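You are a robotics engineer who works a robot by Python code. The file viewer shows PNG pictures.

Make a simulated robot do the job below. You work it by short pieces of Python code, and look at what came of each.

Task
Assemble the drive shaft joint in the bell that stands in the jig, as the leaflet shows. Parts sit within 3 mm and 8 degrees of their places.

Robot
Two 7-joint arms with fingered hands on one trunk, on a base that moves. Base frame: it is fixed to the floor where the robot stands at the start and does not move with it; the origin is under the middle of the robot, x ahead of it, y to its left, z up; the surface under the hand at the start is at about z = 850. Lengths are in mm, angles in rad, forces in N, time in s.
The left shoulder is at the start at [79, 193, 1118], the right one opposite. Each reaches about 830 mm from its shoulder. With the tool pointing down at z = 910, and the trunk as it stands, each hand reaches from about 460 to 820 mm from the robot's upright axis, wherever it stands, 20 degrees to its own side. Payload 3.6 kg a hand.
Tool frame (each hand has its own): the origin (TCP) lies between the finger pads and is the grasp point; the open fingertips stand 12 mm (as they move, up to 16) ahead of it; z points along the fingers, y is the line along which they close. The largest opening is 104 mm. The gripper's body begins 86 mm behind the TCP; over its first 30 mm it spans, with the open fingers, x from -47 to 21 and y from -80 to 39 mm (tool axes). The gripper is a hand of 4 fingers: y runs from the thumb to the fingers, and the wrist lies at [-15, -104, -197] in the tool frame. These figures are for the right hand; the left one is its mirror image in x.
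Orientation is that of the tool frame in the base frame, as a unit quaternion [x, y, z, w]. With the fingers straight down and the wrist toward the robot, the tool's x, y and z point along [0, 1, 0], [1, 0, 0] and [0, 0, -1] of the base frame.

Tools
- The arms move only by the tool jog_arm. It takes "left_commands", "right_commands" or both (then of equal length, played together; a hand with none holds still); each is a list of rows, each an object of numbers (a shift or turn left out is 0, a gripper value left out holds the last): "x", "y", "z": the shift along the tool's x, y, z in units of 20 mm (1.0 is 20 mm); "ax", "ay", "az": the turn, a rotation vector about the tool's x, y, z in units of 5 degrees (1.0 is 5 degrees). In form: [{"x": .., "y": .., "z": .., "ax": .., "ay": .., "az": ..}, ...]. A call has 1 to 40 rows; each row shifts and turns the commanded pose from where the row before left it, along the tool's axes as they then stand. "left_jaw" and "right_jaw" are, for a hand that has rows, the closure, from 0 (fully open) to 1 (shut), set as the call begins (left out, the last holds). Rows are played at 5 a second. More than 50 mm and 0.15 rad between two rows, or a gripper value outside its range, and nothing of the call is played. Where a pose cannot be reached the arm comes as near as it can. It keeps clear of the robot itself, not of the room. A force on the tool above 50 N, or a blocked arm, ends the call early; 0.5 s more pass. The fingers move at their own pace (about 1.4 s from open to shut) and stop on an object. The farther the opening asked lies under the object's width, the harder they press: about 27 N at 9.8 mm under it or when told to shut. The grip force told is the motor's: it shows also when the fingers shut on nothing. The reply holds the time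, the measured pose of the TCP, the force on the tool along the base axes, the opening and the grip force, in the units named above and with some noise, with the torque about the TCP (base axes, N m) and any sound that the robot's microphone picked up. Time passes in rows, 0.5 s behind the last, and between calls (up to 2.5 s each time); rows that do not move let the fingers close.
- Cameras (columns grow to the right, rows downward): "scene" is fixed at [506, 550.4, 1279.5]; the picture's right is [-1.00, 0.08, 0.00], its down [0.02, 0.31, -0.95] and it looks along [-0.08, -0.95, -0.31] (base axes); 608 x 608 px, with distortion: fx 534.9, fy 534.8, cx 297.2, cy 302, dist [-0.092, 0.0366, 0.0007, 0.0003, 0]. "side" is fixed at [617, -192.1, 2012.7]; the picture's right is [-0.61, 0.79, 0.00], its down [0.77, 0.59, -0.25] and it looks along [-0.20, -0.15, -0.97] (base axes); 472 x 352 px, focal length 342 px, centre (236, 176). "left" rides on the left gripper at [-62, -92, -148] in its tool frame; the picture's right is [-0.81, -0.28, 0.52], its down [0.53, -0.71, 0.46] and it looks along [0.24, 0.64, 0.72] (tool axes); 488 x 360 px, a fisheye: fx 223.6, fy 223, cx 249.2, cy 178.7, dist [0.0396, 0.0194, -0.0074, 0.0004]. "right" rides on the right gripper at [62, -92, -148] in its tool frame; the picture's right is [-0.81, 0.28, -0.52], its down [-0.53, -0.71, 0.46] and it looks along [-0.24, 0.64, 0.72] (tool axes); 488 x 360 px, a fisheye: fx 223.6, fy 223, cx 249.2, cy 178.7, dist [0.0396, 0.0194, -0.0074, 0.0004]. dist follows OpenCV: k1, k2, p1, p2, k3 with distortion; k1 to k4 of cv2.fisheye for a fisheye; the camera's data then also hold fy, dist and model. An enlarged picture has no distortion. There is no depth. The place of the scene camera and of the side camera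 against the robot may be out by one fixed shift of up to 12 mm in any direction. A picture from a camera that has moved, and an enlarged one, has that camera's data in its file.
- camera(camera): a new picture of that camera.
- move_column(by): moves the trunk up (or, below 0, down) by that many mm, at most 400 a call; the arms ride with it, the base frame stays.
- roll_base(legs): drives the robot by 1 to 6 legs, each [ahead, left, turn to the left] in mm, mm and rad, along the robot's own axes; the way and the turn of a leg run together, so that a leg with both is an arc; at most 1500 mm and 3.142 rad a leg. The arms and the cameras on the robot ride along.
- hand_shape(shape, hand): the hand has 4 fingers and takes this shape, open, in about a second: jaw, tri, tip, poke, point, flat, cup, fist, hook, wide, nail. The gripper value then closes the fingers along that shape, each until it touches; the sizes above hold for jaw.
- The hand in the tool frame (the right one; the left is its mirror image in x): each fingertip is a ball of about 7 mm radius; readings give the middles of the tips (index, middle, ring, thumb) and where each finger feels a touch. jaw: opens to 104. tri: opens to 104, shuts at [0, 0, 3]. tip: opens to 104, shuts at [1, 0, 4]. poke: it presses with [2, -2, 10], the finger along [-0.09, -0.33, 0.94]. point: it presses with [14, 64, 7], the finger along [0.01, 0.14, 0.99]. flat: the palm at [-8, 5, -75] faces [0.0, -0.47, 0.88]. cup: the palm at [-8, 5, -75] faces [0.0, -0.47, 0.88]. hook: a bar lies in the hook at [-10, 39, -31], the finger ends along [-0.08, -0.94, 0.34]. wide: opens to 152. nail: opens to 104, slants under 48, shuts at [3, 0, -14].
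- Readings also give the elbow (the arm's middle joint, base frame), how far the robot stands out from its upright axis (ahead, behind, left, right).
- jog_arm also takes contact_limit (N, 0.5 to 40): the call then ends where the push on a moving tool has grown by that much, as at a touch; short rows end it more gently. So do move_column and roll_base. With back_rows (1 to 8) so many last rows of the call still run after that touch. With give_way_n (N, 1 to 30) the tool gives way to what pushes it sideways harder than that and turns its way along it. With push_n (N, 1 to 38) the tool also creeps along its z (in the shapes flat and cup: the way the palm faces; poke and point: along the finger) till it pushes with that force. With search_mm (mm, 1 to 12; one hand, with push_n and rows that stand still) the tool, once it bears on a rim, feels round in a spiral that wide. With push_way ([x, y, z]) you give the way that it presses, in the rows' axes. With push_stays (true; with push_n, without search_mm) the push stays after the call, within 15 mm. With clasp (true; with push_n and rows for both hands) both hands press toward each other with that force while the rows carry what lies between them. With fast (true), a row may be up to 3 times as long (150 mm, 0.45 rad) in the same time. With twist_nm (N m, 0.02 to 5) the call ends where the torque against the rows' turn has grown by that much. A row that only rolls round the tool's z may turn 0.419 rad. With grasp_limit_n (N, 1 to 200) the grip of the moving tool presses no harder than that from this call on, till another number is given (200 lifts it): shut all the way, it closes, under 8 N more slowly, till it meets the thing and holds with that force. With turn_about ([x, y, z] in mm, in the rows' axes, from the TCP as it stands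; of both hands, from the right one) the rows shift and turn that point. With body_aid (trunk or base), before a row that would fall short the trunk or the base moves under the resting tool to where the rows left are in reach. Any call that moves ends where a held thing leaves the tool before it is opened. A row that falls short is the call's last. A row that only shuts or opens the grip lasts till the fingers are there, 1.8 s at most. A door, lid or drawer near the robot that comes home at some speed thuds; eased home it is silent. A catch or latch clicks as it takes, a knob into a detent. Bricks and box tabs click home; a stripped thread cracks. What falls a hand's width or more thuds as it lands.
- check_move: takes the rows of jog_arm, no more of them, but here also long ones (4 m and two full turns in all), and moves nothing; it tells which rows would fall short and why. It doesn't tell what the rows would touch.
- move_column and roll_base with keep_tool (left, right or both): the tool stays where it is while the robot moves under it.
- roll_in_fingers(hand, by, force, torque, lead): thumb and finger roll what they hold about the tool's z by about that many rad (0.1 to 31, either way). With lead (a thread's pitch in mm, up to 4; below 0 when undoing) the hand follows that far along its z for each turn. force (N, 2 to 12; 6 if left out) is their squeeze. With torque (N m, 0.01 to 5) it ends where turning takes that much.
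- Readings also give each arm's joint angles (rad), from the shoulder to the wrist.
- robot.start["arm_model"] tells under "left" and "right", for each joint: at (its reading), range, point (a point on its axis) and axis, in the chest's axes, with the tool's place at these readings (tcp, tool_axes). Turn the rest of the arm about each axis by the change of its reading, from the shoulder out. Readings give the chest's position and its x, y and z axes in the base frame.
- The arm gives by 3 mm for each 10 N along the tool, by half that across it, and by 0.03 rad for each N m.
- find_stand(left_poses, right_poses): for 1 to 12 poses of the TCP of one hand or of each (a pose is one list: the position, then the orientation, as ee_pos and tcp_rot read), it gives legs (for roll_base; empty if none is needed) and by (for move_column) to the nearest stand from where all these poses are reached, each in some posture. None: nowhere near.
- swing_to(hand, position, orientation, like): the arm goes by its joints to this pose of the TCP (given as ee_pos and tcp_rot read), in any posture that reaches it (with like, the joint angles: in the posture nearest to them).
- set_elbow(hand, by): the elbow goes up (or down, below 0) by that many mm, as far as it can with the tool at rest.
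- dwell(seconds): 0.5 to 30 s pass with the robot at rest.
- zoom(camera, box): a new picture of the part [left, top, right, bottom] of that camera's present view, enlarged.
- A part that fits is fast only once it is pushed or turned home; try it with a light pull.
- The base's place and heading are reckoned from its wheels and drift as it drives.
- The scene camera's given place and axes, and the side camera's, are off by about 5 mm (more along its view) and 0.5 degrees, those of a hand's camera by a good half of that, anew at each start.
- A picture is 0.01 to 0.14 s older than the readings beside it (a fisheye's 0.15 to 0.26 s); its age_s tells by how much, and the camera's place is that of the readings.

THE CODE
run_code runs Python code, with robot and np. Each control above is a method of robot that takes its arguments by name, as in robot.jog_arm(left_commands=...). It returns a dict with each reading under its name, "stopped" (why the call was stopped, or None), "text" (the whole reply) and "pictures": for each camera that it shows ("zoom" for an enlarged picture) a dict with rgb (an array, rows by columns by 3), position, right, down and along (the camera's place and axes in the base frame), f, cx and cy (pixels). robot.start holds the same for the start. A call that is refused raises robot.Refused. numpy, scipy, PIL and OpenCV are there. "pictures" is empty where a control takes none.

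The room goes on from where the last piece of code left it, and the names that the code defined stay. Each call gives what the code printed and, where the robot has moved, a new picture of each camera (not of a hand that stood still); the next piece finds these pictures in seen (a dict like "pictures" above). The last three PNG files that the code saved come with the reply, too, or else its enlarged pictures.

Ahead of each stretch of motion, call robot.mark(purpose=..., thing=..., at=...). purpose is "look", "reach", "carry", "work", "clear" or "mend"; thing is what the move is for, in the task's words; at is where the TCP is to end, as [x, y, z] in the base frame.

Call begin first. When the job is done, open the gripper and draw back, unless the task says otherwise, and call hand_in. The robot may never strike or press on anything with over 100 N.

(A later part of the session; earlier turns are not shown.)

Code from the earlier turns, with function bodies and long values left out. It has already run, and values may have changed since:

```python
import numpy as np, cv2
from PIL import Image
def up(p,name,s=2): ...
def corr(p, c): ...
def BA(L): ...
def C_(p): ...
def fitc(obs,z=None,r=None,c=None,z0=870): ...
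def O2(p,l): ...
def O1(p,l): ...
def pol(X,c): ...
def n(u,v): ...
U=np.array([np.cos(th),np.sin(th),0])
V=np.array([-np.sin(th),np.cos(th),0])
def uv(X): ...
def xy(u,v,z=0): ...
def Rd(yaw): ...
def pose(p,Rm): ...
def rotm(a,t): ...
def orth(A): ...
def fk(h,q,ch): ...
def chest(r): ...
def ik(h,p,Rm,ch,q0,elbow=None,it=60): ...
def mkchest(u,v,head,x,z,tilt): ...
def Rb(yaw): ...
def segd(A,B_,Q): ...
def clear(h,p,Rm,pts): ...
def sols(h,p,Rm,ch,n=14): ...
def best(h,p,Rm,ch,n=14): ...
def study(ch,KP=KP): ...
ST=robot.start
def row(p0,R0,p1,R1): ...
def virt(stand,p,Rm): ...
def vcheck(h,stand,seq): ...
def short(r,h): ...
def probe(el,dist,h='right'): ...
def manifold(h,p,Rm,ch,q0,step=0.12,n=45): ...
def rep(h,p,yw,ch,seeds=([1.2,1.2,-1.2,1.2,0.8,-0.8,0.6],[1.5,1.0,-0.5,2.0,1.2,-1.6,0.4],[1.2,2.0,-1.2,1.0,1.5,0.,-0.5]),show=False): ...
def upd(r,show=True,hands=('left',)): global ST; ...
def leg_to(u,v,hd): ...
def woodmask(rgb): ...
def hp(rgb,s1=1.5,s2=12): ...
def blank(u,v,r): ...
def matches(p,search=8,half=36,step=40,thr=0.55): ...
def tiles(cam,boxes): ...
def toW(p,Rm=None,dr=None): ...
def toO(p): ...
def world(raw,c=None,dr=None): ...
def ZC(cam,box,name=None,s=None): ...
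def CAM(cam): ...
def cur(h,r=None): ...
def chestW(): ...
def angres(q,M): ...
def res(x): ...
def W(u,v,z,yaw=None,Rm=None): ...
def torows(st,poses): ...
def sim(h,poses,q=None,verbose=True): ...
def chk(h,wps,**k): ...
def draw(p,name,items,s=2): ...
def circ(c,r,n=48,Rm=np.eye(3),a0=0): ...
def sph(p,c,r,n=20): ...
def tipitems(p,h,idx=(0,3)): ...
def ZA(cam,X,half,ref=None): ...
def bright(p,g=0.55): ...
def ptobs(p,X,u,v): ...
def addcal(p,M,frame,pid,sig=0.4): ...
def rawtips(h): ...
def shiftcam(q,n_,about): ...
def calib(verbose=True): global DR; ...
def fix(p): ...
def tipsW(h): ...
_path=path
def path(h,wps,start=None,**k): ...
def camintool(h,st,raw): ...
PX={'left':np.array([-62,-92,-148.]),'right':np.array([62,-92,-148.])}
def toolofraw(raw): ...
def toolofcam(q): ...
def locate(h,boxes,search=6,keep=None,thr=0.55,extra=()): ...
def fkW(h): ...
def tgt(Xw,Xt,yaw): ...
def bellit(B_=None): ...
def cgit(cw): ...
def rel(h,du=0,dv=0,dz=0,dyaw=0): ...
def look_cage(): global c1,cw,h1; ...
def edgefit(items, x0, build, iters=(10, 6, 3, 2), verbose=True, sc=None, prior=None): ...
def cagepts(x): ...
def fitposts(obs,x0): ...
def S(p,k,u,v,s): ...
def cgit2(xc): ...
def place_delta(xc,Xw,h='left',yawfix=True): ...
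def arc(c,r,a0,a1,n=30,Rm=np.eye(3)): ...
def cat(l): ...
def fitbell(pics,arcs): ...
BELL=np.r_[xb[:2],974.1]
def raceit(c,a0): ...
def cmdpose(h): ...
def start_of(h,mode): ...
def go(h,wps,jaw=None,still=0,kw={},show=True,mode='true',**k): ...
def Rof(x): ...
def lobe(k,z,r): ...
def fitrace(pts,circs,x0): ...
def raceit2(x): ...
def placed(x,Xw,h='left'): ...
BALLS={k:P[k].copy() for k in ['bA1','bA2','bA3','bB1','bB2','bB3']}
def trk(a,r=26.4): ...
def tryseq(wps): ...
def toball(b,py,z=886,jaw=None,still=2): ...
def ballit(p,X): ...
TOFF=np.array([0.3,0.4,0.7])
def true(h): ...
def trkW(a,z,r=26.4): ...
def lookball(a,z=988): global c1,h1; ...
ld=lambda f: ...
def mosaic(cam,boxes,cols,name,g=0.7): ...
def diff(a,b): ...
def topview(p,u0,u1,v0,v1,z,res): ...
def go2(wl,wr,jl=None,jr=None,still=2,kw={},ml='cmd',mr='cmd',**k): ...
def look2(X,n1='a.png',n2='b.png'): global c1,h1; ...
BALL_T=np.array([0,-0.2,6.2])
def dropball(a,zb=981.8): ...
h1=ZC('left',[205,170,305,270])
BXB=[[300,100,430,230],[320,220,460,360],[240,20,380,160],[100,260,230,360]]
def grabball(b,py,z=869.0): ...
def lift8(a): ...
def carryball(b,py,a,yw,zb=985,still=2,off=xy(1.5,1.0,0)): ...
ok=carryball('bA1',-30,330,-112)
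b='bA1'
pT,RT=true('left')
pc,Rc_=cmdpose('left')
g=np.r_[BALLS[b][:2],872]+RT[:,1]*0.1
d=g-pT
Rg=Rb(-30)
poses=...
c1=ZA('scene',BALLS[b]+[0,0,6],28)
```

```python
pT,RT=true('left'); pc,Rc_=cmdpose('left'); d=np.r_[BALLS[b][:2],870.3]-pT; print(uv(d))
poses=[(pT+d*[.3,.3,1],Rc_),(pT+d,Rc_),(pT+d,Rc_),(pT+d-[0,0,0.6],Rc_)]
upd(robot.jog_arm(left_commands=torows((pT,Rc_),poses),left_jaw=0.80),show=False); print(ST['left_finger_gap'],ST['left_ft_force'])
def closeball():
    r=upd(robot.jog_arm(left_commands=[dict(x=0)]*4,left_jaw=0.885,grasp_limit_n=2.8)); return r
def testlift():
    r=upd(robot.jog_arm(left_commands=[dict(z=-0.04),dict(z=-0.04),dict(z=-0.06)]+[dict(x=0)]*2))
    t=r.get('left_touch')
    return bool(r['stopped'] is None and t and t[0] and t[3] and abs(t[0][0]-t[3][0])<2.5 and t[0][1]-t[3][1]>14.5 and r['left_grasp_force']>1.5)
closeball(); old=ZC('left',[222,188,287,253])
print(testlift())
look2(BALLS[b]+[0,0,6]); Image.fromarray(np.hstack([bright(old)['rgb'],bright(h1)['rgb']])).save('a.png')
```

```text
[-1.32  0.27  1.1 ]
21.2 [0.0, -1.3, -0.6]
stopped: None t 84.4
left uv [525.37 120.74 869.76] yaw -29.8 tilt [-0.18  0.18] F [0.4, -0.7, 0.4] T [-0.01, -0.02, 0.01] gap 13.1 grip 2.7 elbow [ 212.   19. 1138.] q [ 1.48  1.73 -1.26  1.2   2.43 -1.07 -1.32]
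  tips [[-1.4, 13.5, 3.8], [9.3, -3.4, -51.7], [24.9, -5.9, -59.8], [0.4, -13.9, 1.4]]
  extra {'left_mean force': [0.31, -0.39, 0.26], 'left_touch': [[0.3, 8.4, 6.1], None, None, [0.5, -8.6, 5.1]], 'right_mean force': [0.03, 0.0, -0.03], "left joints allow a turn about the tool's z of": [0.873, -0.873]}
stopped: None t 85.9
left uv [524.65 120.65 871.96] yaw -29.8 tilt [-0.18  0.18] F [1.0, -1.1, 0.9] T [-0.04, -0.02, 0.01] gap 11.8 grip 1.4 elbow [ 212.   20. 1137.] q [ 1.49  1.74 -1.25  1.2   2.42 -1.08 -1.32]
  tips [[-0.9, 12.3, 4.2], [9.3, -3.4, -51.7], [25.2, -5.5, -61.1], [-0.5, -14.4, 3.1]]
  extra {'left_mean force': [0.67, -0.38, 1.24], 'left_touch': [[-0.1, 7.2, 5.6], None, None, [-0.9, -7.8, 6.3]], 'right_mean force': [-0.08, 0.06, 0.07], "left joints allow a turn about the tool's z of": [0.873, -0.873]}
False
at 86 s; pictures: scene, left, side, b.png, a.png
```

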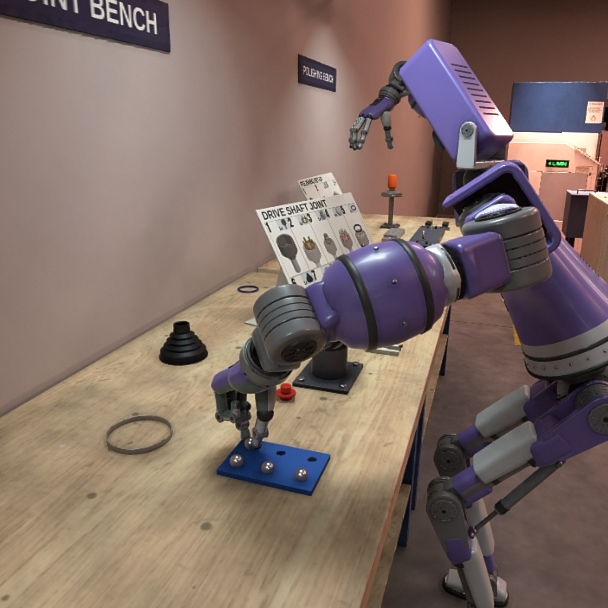

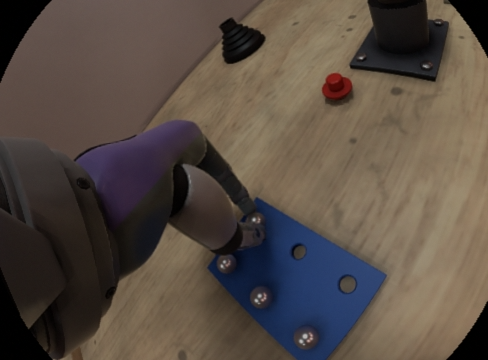

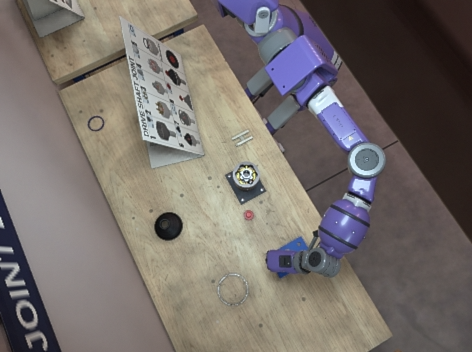

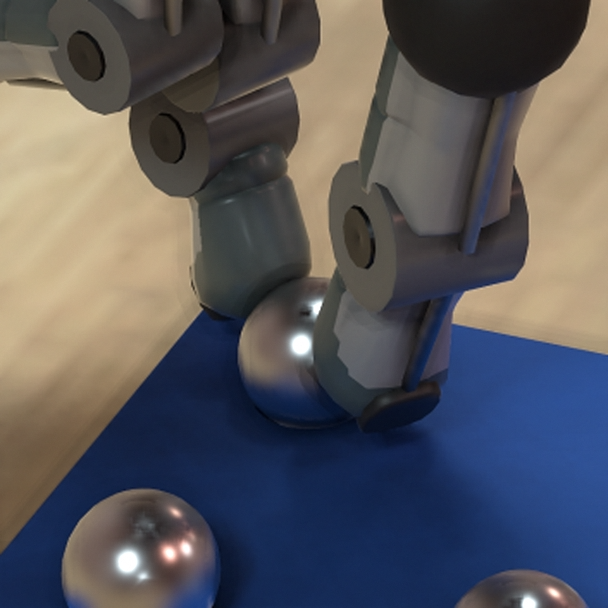

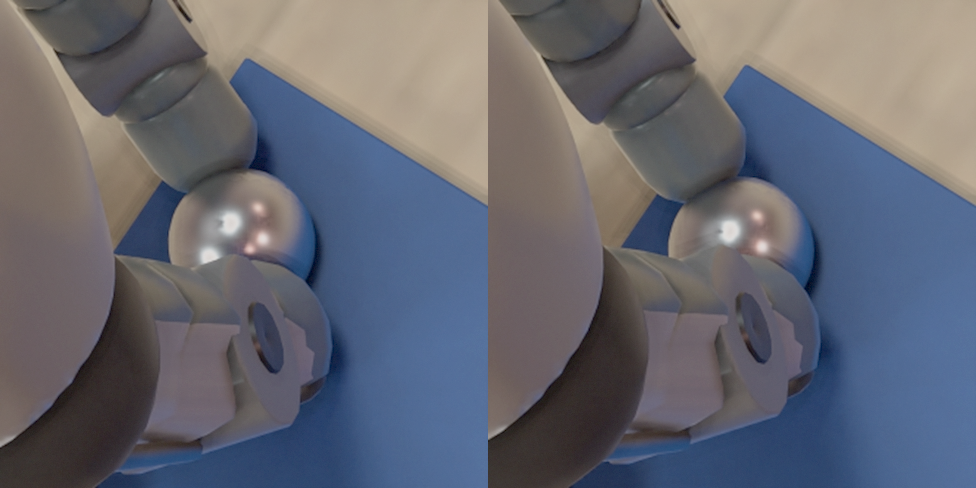

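```python
go('left',[rel('left',0,0,14)],jaw=0.6,vmax=8,ease=False,show=False)
upd(robot.hand_shape(shape='nail',hand='left'))
upd(robot.jog_arm(left_commands=[dict(x=0)]*5,left_jaw=0.74))
c1=ZA('scene',BALLS[b]+[0,0,25],36); draw(c1,'a.png',ballit(c1,BALLS[b])+tipitems(c1,'left'),1.5)
h1=ZC('left',[195,150,305,260]); draw(bright(h1),'b.png',tipitems(h1,'left'),1.5)
```

```text
stopped: None t 87.8
left uv [525.49 121.23 885.96] yaw -29.8 tilt [-0.29  0.15] F [0.3, -0.1, 0.1] T [-0.02, 0.03, 0.05] gap 98.7 grip 0.0 elbow [ 210.   20. 1141.] q [ 1.49  1.74 -1.22  1.2   2.4  -1.11 -1.29]
  tips [[-1.3, 58.2, 1.3], [9.8, -3.7, -46.9], [24.7, -7.8, -55.0], [0.3, -59.2, 2.1]]
stopped: None t 90.1
left uv [525.49 121.23 885.96] yaw -29.8 tilt [-0.29  0.15] F [0.3, 0.5, 0.2] T [0.01, 0.01, 0.01] gap 27.1 grip 0.1 elbow [ 210.   20. 1141.] q [ 1.49  1.74 -1.22  1.2   2.4  -1.11 -1.29]
  tips [[-1.4, 20.2, -13.9], [9.8, -3.7, -46.9], [24.7, -7.8, -55.0], [-2.3, -21.2, -14.4]]
  extra {'left_mean force': [-0.06, 0.01, 0.0], 'right_mean force': [0.04, -0.11, -0.25], "left joints allow a turn about the tool's z of": [0.873, -0.873]}
at 90 s; pictures: scene, left, side, a.png, b.png
```

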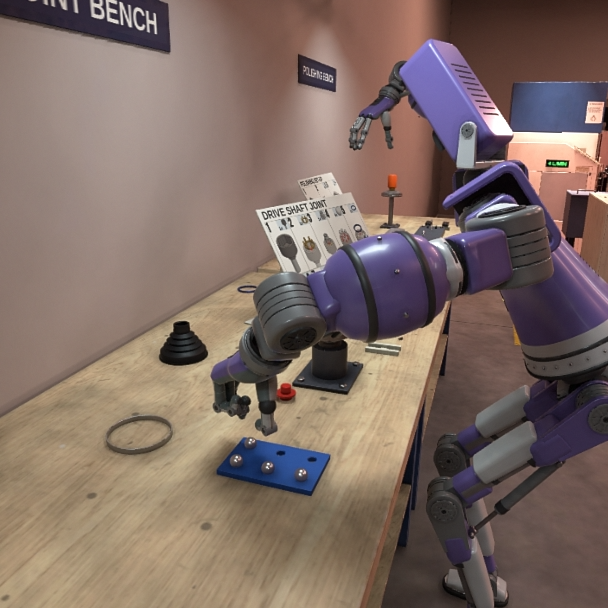

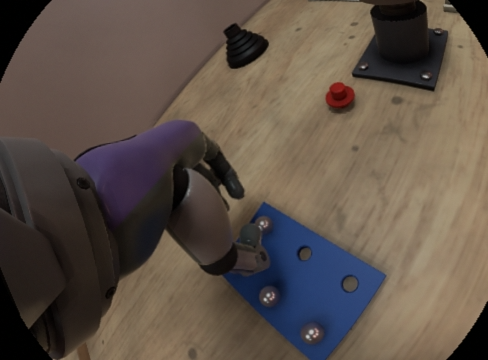

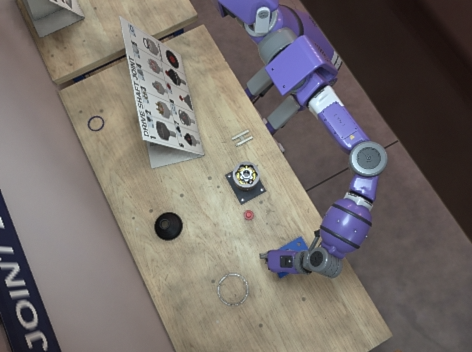

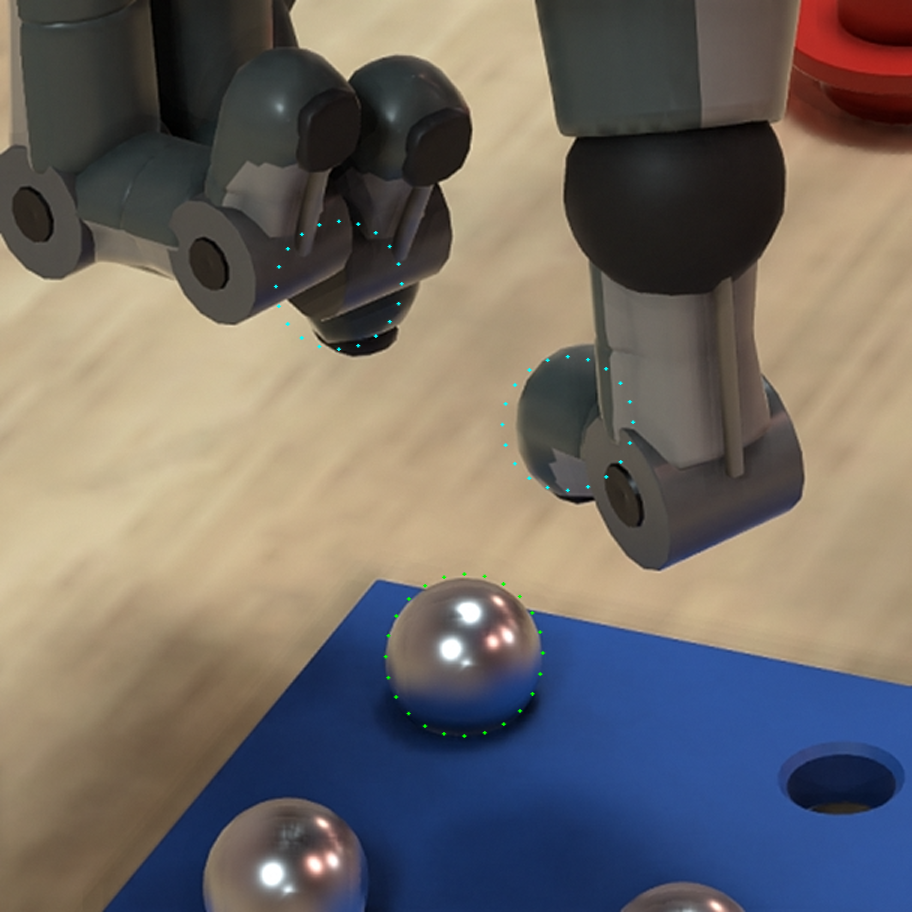

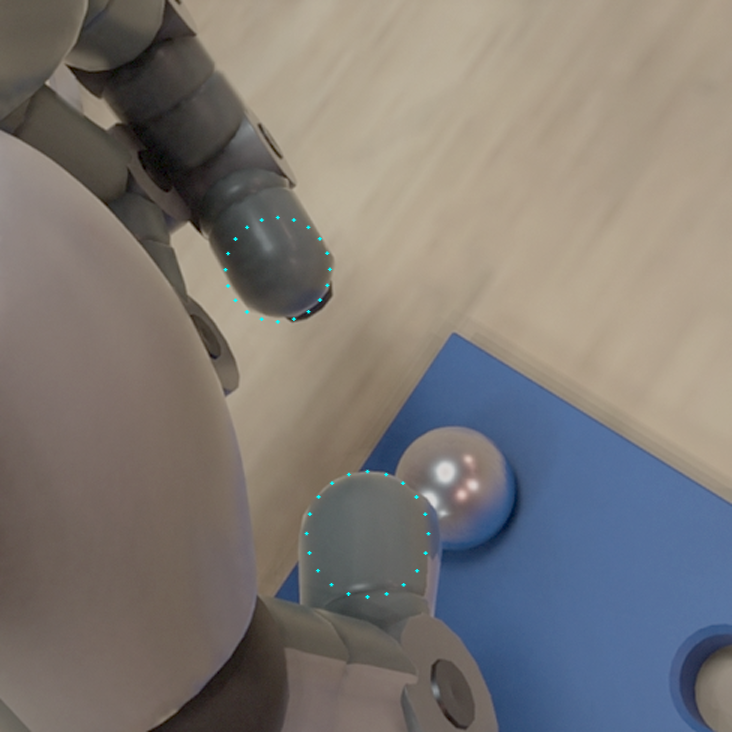

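```python
PIN=np.array([-2.1,-0.4,-12.0])
def down_to_tray(b,py):
    locate('left',BXB)
    pT,RT=true('left'); pc,Rc_=cmdpose('left'); Rg=Rb(py)
    g=BALLS[b]-Rg@PIN; g[2]=854; d=g-pT; print('corr',uv(d),'cmd',uv(pc))
    if np.hypot(*d[:2])>5: return False
    n=max(3,int(abs(d[2])/6)); fr=np.linspace(0,1,n+1)[1:]
    poses=[(pT+d*[min(1,2.2*f),min(1,2.2*f),f],Rg) for f in fr]+[(g-[0,0,z],Rg) for z in (1.4,2.4,3.2,4.0,4.8,5.6)]
    upd(robot.jog_arm(left_commands=torows((pT,Rc_),poses),contact_limit=2.0)); return True
down_to_tray(b,-30)
locate('left',BXB); pT,RT=true('left'); print('ball in tool',RT.T@(BALLS[b]-pT))
c1=ZA('scene',BALLS[b]+[0,0,6],30); draw(c1,'a.png',ballit(c1,BALLS[b])+tipitems(c1,'left'),1.2)
h1=fix(ZC('left',[205,170,285,250])); draw(bright(h1),'b.png',ballit(h1,BALLS[b])+tipitems(h1,'left'),1.2)
```

```text
locate [40, 8, 279, 64] shift uv [-1.05  0.13 -0.  ] rot [-0.01  0.03 -0.01] rms [0.15, 0.25, 0.16, 0.12] true tcp [522.54 122.08 886.86] fk [524.35 121.34 886.29]
corr [  2.08   0.56 -32.86] cmd [524.92 121.03 886.09]
stopped: stopped in row 11 (left hand): the force on the tool changed by as much as was asked; the commanded pose now lies on the row's line, as far along as the tool got t 93.3
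left uv [527.31 123.08 850.16] yaw -29.8 tilt [-0.25  0.04] F [0.1, -0.6, 1.0] T [-0.02, -0.01, 0.01] gap 25.9 grip 0.0 elbow [ 221.   21. 1130.] q [ 1.47  1.7  -1.29  1.17  2.47 -1.04 -1.37]
  tips [[-1.9, 19.9, -13.3], [9.8, -3.7, -46.9], [24.7, -7.8, -55.0], [-0.7, -20.8, -14.8]]
  extra {'left_touch': [[-6.2, 15.8, -6.1], None, None, None], "left joints allow a turn about the tool's z of": [0.698, -0.698], 'stopped in row 11 (left hand)': "the force on the tool changed by as much as was asked; the commanded pose now lies on the row's line, as far along as the tool got"}
locate [24, 6, 165, 50] shift uv [-1.62 -0.16  0.72] rot [-0.05  0.05  0.1 ] rms [0.15, 0.28, 0.2, 0.14] true tcp [525.42 122.27 850.15] fk [527.62 121.76 850.5 ]
ball in tool [ -2.22  -1.3  -12.87]
at 93 s; pictures: scene, left, side, a.png, b.png
```

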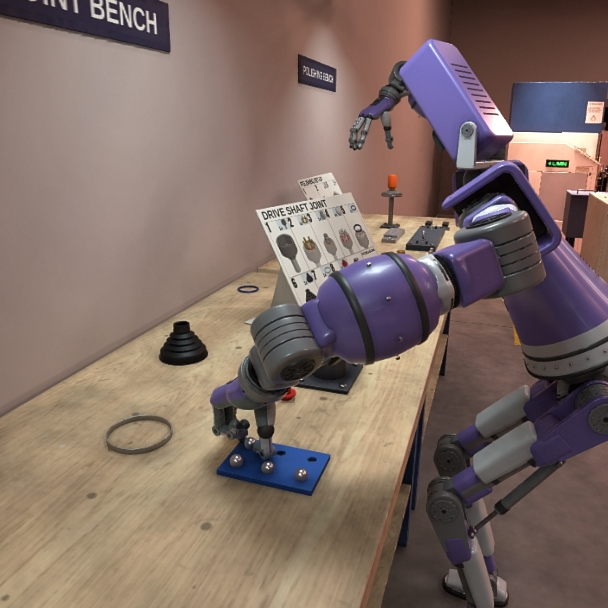

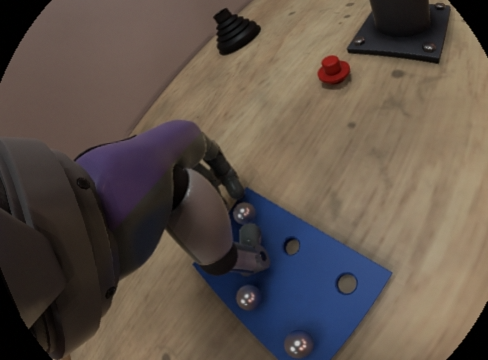

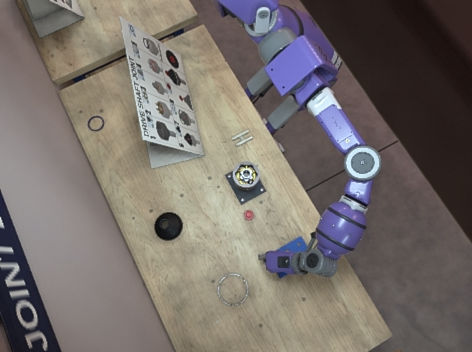

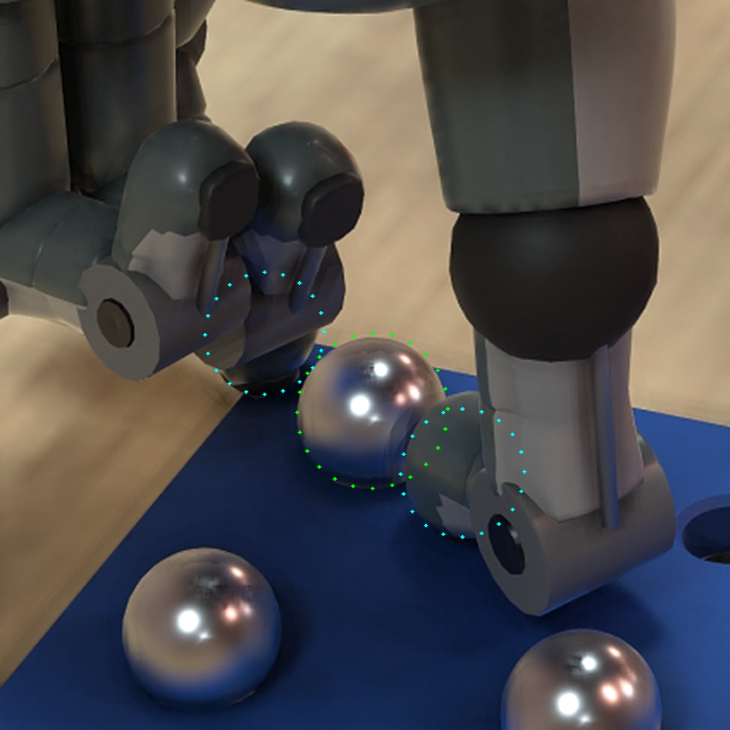

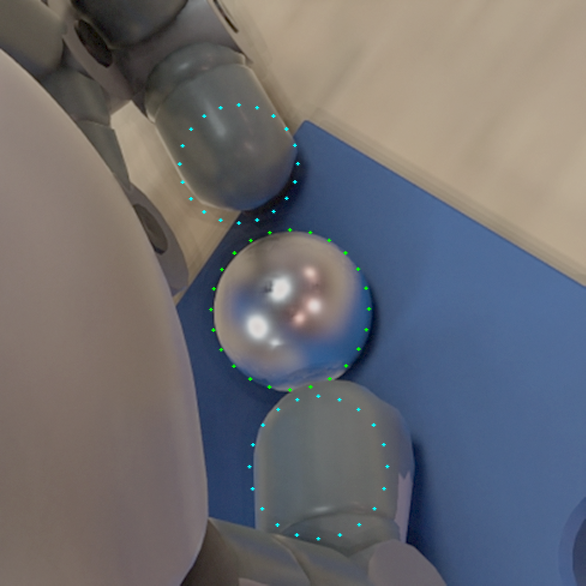

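```python
r=upd(robot.jog_arm(left_commands=[dict(y=-0.09,z=-0.01)]+[dict(x=0)]*3,left_jaw=0.89,grasp_limit_n=2.8))
old=ZC('left',[212,178,277,243])
ok=testlift(); print(ok)
h1=ZC('left',[212,178,277,243]); Image.fromarray(np.hstack([bright(old)['rgb'],bright(h1)['rgb']])).save('a.png')
c1=ZA('scene',BALLS[b]+[0,0,6],25); up(c1,'b.png',1)
```

```text
stopped: None t 94.6
left uv [527.09 123.1  850.66] yaw -29.8 tilt [-0.29  0.15] F [-0.1, -0.9, 0.5] T [-0.04, 0.02, 0.02] gap 14.3 grip 3.0 elbow [ 221.   21. 1130.] q [ 1.46  1.7  -1.29  1.16  2.47 -1.04 -1.37]
  tips [[-2.6, 13.2, -14.2], [9.1, -4.1, -50.2], [24.5, -7.1, -58.0], [-1.6, -15.9, -15.0]]
  extra {'left_mean force': [0.5, -0.38, 0.23], 'left_touch': [[-2.7, 7.9, -12.8], None, None, [-2.2, -9.1, -14.0]], 'right_mean force': [-0.06, -0.07, 0.3], "left joints allow a turn about the tool's z of": [0.698, -0.698]}
stopped: None t 95.7
left uv [525.6  122.25 852.26] yaw -29.8 tilt [-0.29  0.15] F [-0.1, -0.2, 0.2] T [0.04, -0.01, -0.01] gap 13.7 grip 3.0 elbow [ 220.   21. 1129.] q [ 1.47  1.7  -1.29  1.16  2.47 -1.04 -1.37]
  tips [[-2.6, 13.2, -14.2], [9.5, -3.9, -52.9], [25.5, -5.6, -60.3], [-1.6, -15.9, -15.0]]
  extra {'left_mean force': [-0.32, 0.2, 0.13], 'left_touch': [[-3.0, 7.7, -13.1], None, None, [-2.7, -10.4, -13.8]], 'right_mean force': [0.06, -0.28, 0.06], "left joints allow a turn about the tool's z of": [0.698, -0.698]}
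True
at 96 s; pictures: scene, left, side, a.png, b.png
```

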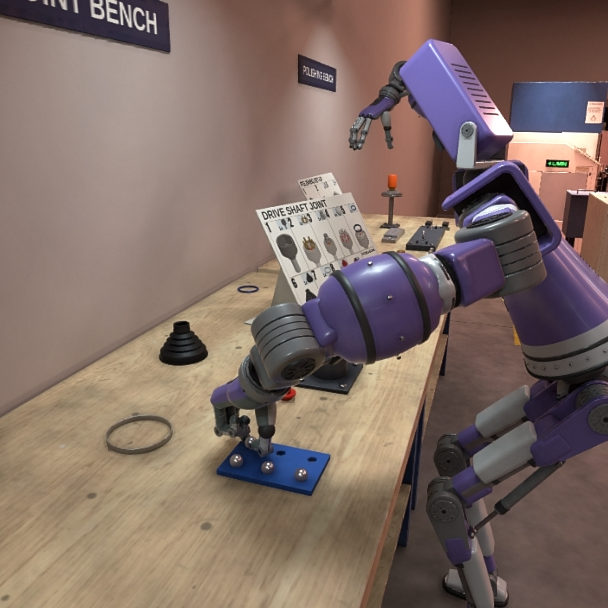

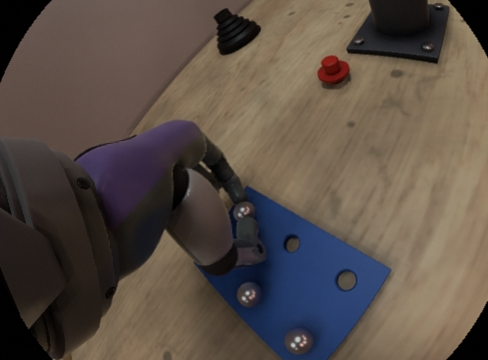

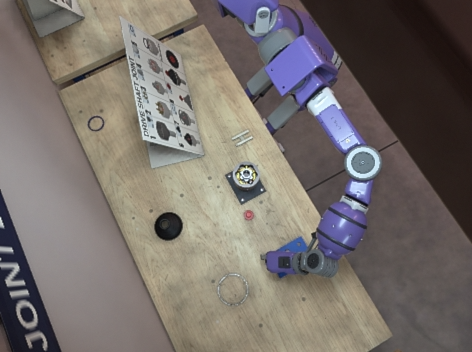

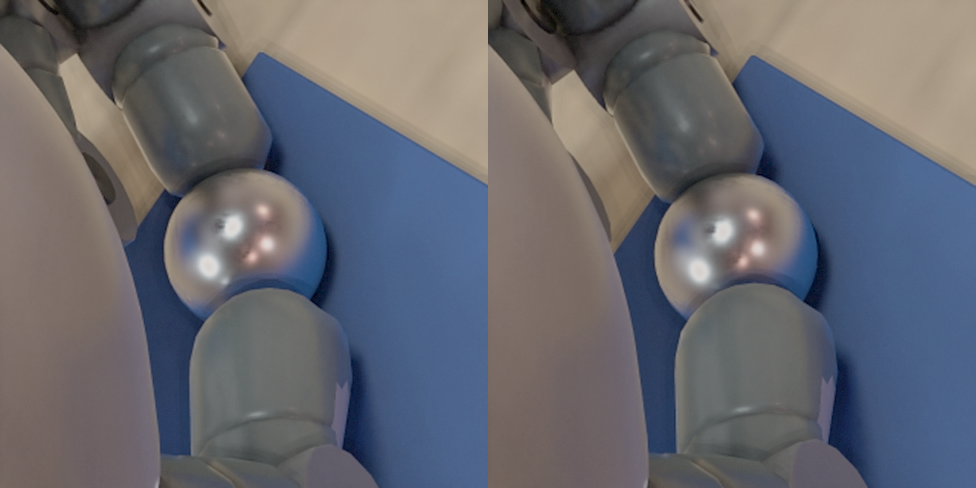

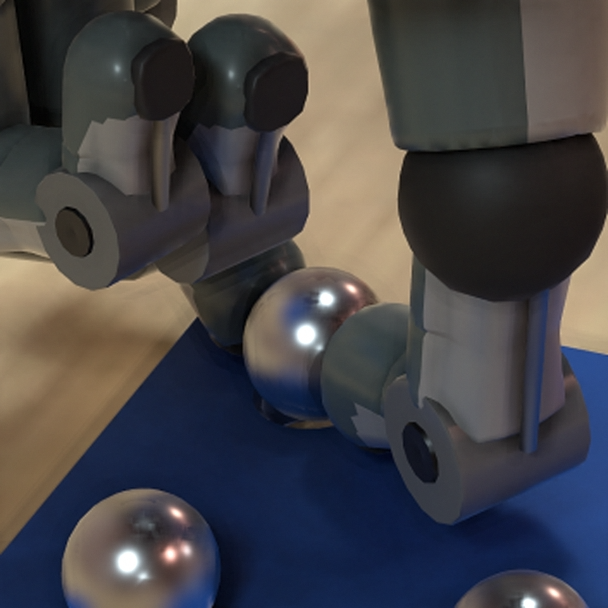

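```python
BALL_T=np.array([-2.4,-0.8,-12.4])
def fitball(p,X0,arcs=((-70,25),(150,235)),depth=True):
    def build(x,p_):
        c=x[:3]; d=c-p['position']; dist=np.linalg.norm(d); d/=dist; a=np.cross(p['down'],d); a/=np.linalg.norm(a); b_=np.cross(d,a)
        an=np.radians(np.concatenate([np.linspace(*q,25) for q in arcs]))
        return c+8.5*(np.outer(np.cos(an),a)+np.outer(np.sin(an),b_)),np.outer(-np.sin(an),a)+np.outer(np.cos(an),b_)
    d0=np.linalg.norm(X0-p['position'])
    return edgefit([p],X0,build,iters=(14,7,3),verbose=False,prior=lambda x:[(np.linalg.norm(x[:3]-p['position'])-d0)*20])
def ball_in_tool():
    p=ZC('left',[212,178,277,243]); pT,RT=toolofcam(p); pT=pT+RT@TOFF
    X=fitball(p,pT+RT@BALL_T); return RT.T@(X-pT),p,X
bt,p_,X_=ball_in_tool(); print(bt)
ok=carryball('bA1',-30,330,-112); print(ok)
if ok:
    BXS=[[280,20,400,140],[300,250,420,360],[130,260,270,360],[200,10,330,120]]
    locate('left',BXS); bt,p_,X_=ball_in_tool(); print(bt)
    lookball(330,985); pT,RT=true('left'); print('ball by tool',uv(pT+RT@bt),'track',trk(330))
```

```text
[ -2.62  -0.38 -12.6 ]
sim err 0.0 min leaflet clearance 131 lowest elbow 1101.0 end elbow [ 297.    9. 1101.] [ 1.62  1.44 -0.83  1.85  2.23 -1.76 -1.42]
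23 ok
stopped: None t 100.6
left uv [ 514.22 -162.08  972.06] yaw -112.3 tilt [ 0.06 -0.15] F [-0.5, 0.0, -0.2] T [-0.02, -0.01, -0.04] gap 13.6 grip 2.5 elbow [ 290.   16. 1099.] q [ 1.56  1.43 -0.77  1.85  2.22 -1.77 -1.42]
  tips [[-2.6, 13.2, -14.2], [9.5, -3.9, -52.9], [25.5, -5.6, -60.3], [-1.6, -15.9, -15.0]]
  extra {'left_mean force': [-0.22, 0.18, -0.44], 'left_touch': [[-3.4, 8.0, -12.9], None, None, [-2.8, -9.9, -13.4]], 'right_mean force': [0.2, 0.25, -0.06], "left joints allow a turn about the tool's z of": [1.92, -1.92]}
True
Traceback (most recent call last):
  File "code88", line 17, in <module>
    locate('left',BXS); bt,p_,X_=ball_in_tool(); print(bt)
    ~~~~~~^^^^^^^^^^^^
  File "code39", line 19, in locate
    s=least_squares(res,np.zeros(6),x_scale=[1,1,1,.002,.002,.002],loss='soft_l1',f_scale=1.5)
  File "code39", line 18, in res
    def res(n_): return np.r_[np.concatenate([angres(shiftcam(p,n_,about),M).ravel()/0.4/np.sqrt(max(1,len(M)/15)) for p,M in data]),n_/np.array([1.5,1.5,1.5,.002,.002,.002])]
                              ~~~~~~~~~~~~~~^^^^^^^^^^^^^^^^^^^^^^^^^^^^^^^^^^^^^^^^^^^^^^^^^^^^^^^^^^^^^^^^^^^^^^^^^^^^^^^^^^^^^^^^
ValueError: need at least one array to concatenate
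at 101 s; pictures: scene, left, side, 657_zoom.png, 658_zoom.png, 659_zoom.png
```

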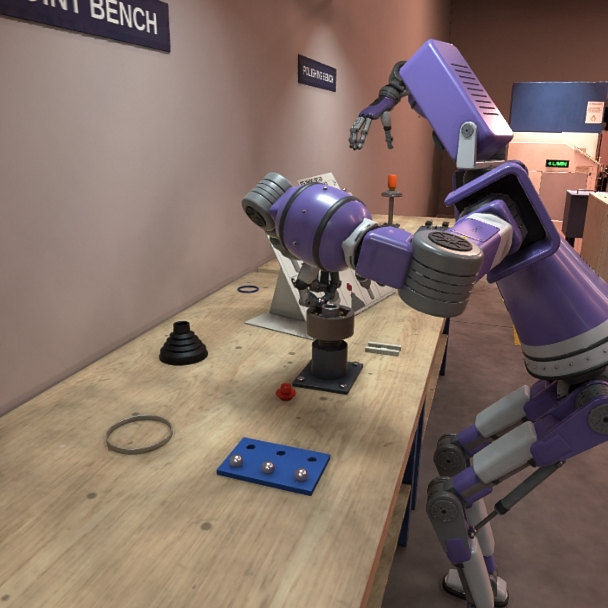

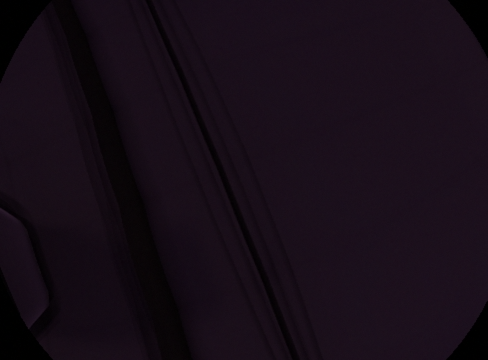

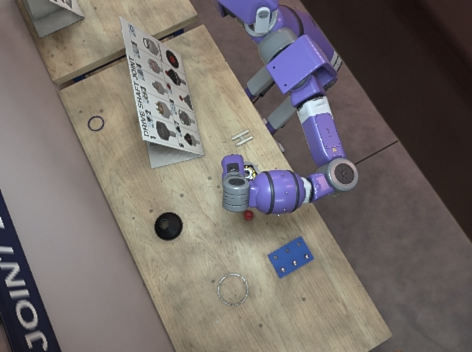

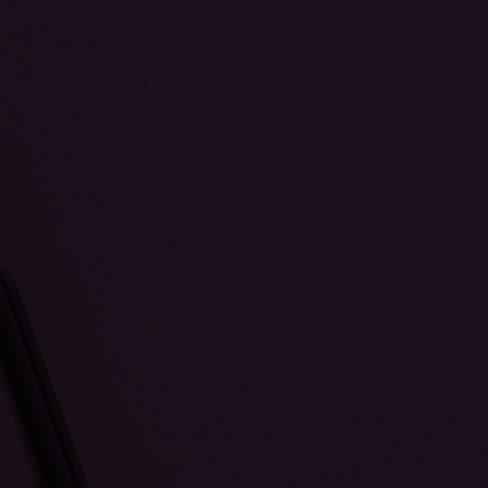

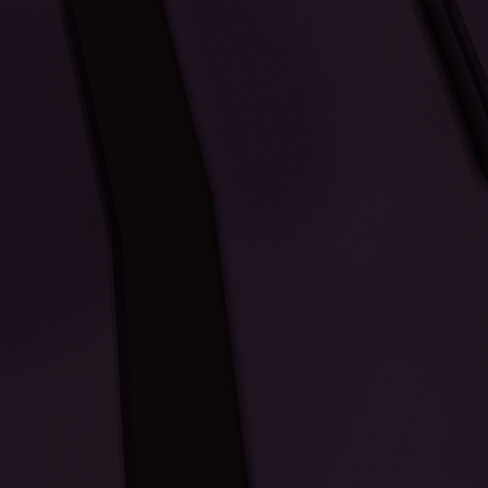

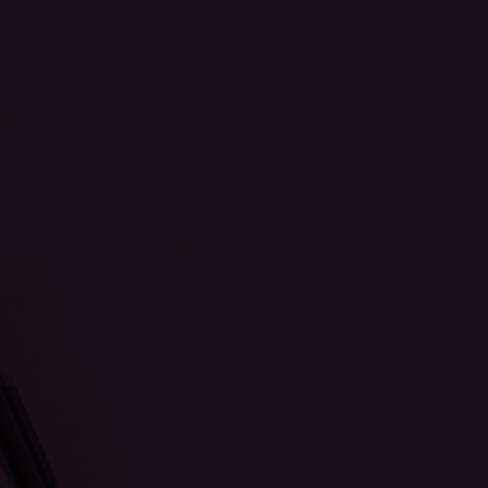

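```python
pT,RT=fkW('left'); X0=pT+RT@BALL_T; print('fk ball',uv(X0),'track',trk(330))
X=trkW(330,985)
c1=ZA('scene',BELL+[0,0,8],30); draw(bright(c1,.7),'a.png',ballit(c1,X),1.3)
r1=ZA('right',BELL+[0,0,8],15); draw(bright(r1,.8),'b.png',ballit(r1,X)+bellit(),1.6)
s1=ZA('side',BELL,15); draw(s1,'c.png',ballit(s1,X),1.5)
```

```text
fk ball [ 511.6  -158.85  984.56] track (np.float64(510.1987552474829), np.float64(-159.97860096102917))
at 101 s; pictures: a.png, b.png, c.png
```

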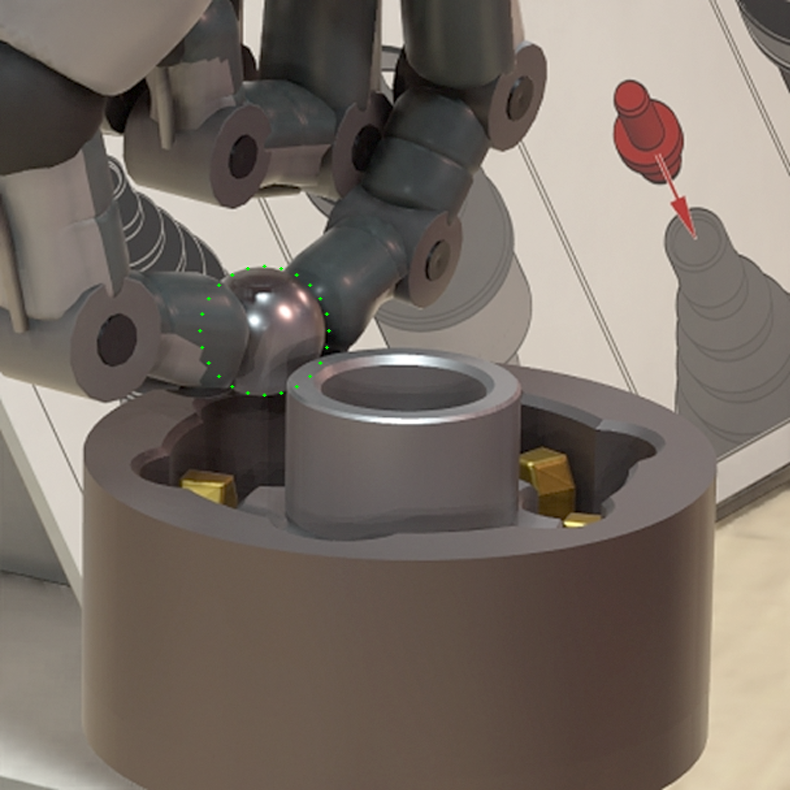

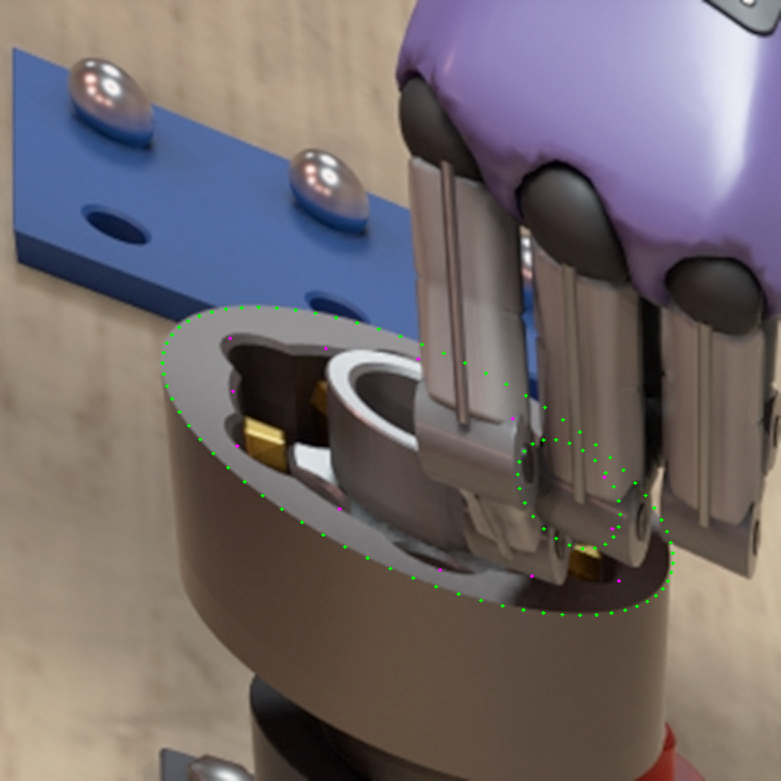

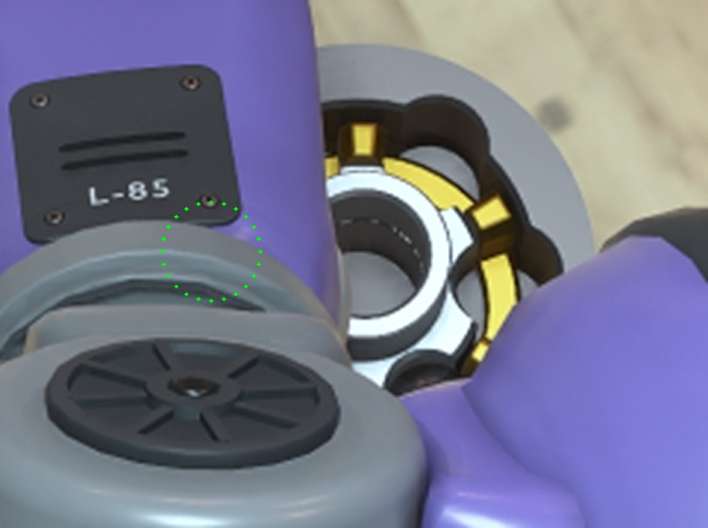

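```python
def dropd(d,a):
    pc,Rc_=cmdpose('left')
    poses=[(pc+d*[.7,.7,.3],Rc_),(pc+d*[1,1,.7],Rc_),(pc+d,Rc_)]
    upd(robot.jog_arm(left_commands=torows((pc,Rc_),poses),contact_limit=3),show=False); print(ST['stopped'],ST['left_finger_gap'],ST['left_grasp_force'])
    if ST['stopped'] is None:
        robot.mark(purpose='clear',thing='ball',at=[float(c) for c in toO(trkW(a,1010))])
        upd(robot.jog_arm(left_commands=[dict(x=0)]*2,left_jaw=0.74))
dropd(xy(-0.1,-0.5,-3.2),330)
c1=ZA('scene',BELL+[0,0,0],30); up(bright(c1,.7),'b.png',1)
```

```text
None 13.6 2.9
stopped: None t 103.0
left uv [ 515.37 -162.24  969.16] yaw -112.1 tilt [ 0.06 -0.15] F [0.2, 0.3, 0.3] T [0.0, 0.0, -0.01] gap 27.2 grip 0.1 elbow [ 292.   18. 1100.] q [ 1.56  1.43 -0.77  1.85  2.22 -1.76 -1.42]
  tips [[-2.0, 21.4, -14.0], [8.9, -4.0, -47.9], [25.3, -7.0, -56.0], [-2.2, -22.2, -15.5]]
  extra {'left_mean force': [-0.01, 0.03, -0.12], 'right_mean force': [-0.18, 0.27, 0.15], "left joints allow a turn about the tool's z of": [1.92, -1.92]}
at 103 s; pictures: scene, left, side, b.png
```

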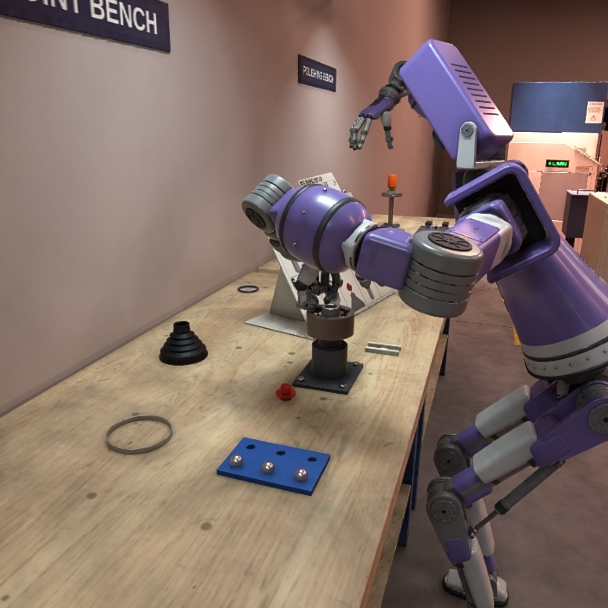

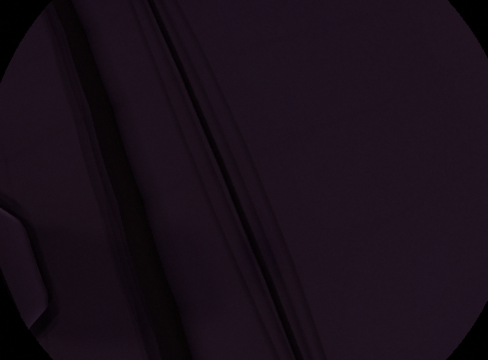

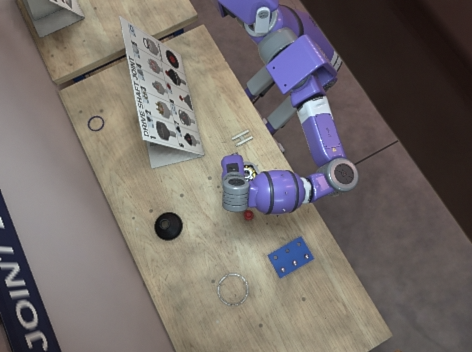

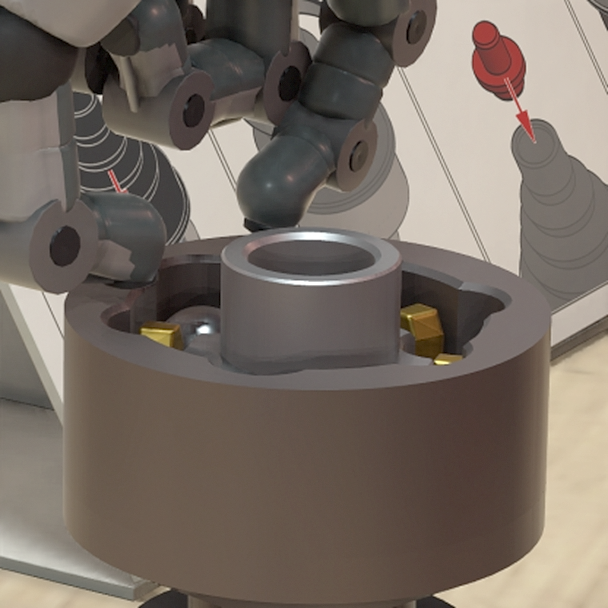

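```python
def camfore(h,p,Rm,q=None):
    q,e,pts=ik(h,p,Rm,chestW(),np.array(ST[h+'_joint angles']) if q is None else q); c=p+Rm@PX[h]; return round(segd(pts[3],pts[5],c[None])),round(e,1)
print('now',camfore('left',*cur('left')),[(yw,camfore('left',*tgt(trkW(150,982),BALL_T,yw))) for yw in (-110,-100,-95,-90)])
PIN=np.array([-2.3,0.3,-12.6])
def toball(b,py,z=867,jaw=None,still=2):
    x=uv(BALLS[b]); p_,R_=start_of('left','cmd'); pu=uv(p_); y0=np.degrees(np.arctan2(R_[:,1]@V,R_[:,1]@U))
    g=BALLS[b]-Rb(py)@PIN+xy(1.5,-0.3); g[2]=z
    wp=[(p_+[0,0,22],R_),W(pu[0]+(x[0]-pu[0])*0.3,pu[1]+(x[1]-pu[1])*0.3,998,y0+(py-y0)*0.35),(g+xy(0,-12,40),Rb(py)),(g,Rb(py))]
    sim('left',_path('left',wp,start=(p_,R_))[1])
    robot.mark(purpose='reach',thing='ball',at=[float(a) for a in toO(BALLS[b]-[0,0,12])])
    go('left',wp,mode='cmd',still=still,jaw=jaw,vmax=40,wmax=7)
def grab(b,py):
    if not down_to_tray(b,py): return False
    r=upd(robot.jog_arm(left_commands=[dict(z=-0.01)]+[dict(x=0)]*3,left_jaw=0.89,grasp_limit_n=2.8))
    return testlift()
toball('bB3',-35)
ok=grab('bB3',-35); print(ok)
bt,p_,X_=ball_in_tool(); print(bt); draw(bright(p_),'a.png',ballit(p_,X_),1)
s1=ZA('side',BELL,15); up(s1,'b.png',1)
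```

```text
now (30, np.float64(0.0)) [(-110, (42, np.float64(0.0))), (-100, (47, np.float64(0.0))), (-95, (51, np.float64(0.0))), (-90, (55, np.float64(0.0)))]
sim err 0.0 min leaflet clearance 139 lowest elbow 1098.0 end elbow [ 198.   13. 1142.] [ 1.53  1.8  -1.45  1.    2.63 -1.26 -1.68]
stopped: None t 106.7
left uv [435.84 167.71 867.46] yaw -34.9 tilt [0. 0.] F [0.1, -0.3, -0.4] T [-0.01, 0.01, 0.03] gap 27.2 grip 0.1 elbow [ 189.   18. 1143.] q [ 1.58  1.8  -1.48  1.    2.6  -1.27 -1.67]
  tips [[-2.0, 21.4, -14.0], [8.9, -4.0, -47.9], [25.3, -7.0, -56.0], [-2.2, -22.2, -15.5]]
  extra {'left_mean force': [-0.19, -0.02, -0.25], 'right_mean force': [-0.01, -0.06, -0.27], "left joints allow a turn about the tool's z of": [0.698, -1.92]}
locate [25, 245, 23] shift uv [ 0.26 -0.57  0.5 ] rot [-0.11  0.14 -0.08] rms [0.2, 0.22, 0.78] true tcp [434.06 168.74 867.51] fk [435.28 168.31 867.07]
corr [  0.23  -0.05 -13.51] cmd [435.59 168.38 867.36]
stopped: stopped in row 9 (left hand): the force on the tool changed by as much as was asked; the commanded pose now lies on the row's line, as far along as the tool got t 109.3
left uv [435.39 169.04 850.96] yaw -34.9 tilt [0. 0.] F [1.2, 1.2, 0.3] T [0.01, -0.01, 0.01] gap 27.4 grip 0.1 elbow [ 197.   20. 1136.] q [ 1.58  1.78 -1.54  0.98  2.64 -1.24 -1.71]
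  tips [[-2.0, 21.4, -14.0], [8.9, -4.0, -47.9], [25.3, -7.0, -56.0], [-2.2, -22.2, -15.5]]
  extra {'left_touch': [[-5.4, 17.2, -6.7], None, None, None], "left joints allow a turn about the tool's z of": [0.524, -2.094], 'stopped in row 9 (left hand)': "the force on the tool changed by as much as was asked; the commanded pose now lies on the row's line, as far along as the tool got"}
stopped: None t 110.8
left uv [435.56 168.9  851.06] yaw -34.9 tilt [0. 0.] F [0.7, -0.4, 0.7] T [0.05, 0.0, -0.01] gap 14.2 grip 2.6 elbow [ 197.   20. 1136.] q [ 1.58  1.78 -1.54  0.98  2.64 -1.24 -1.71]
  tips [[-2.9, 12.5, -14.2], [9.2, -4.1, -52.8], [23.9, -7.2, -60.1], [-2.7, -16.3, -16.3]]
  extra {'left_mean force': [0.77, -0.67, 1.27], 'left_touch': [[-2.7, 8.8, -11.9], None, None, [-1.8, -9.1, -14.5]], 'right_mean force': [-0.35, 0.07, 0.12], "left joints allow a turn about the tool's z of": [0.524, -2.094]}
stopped: None t 111.9
left uv [435.42 168.73 851.26] yaw -34.9 tilt [-0.03  0.11] F [0.7, -0.5, -0.1] T [-0.03, -0.03, 0.03] gap 12.2 grip 2.2 elbow [ 196.   14. 1136.] q [ 1.58  1.78 -1.53  0.99  2.63 -1.24 -1.7 ]
  tips [[-2.3, 12.9, -13.6], [8.4, -3.7, -53.6], [23.9, -7.2, -60.1], [-3.2, -15.8, -14.8]]
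  extra {'left_mean force': [-0.11, -0.3, -0.11], 'left_touch': [[-3.2, 7.6, -13.5], None, None, [-2.4, -10.2, -12.2]], 'right_mean force': [0.23, 0.03, -0.15], "left joints allow a turn about the tool's z of": [0.698, -2.094]}
True
[ -2.24  -0.46 -12.72]
at 112 s; pictures: scene, left, side, a.png, b.png
```

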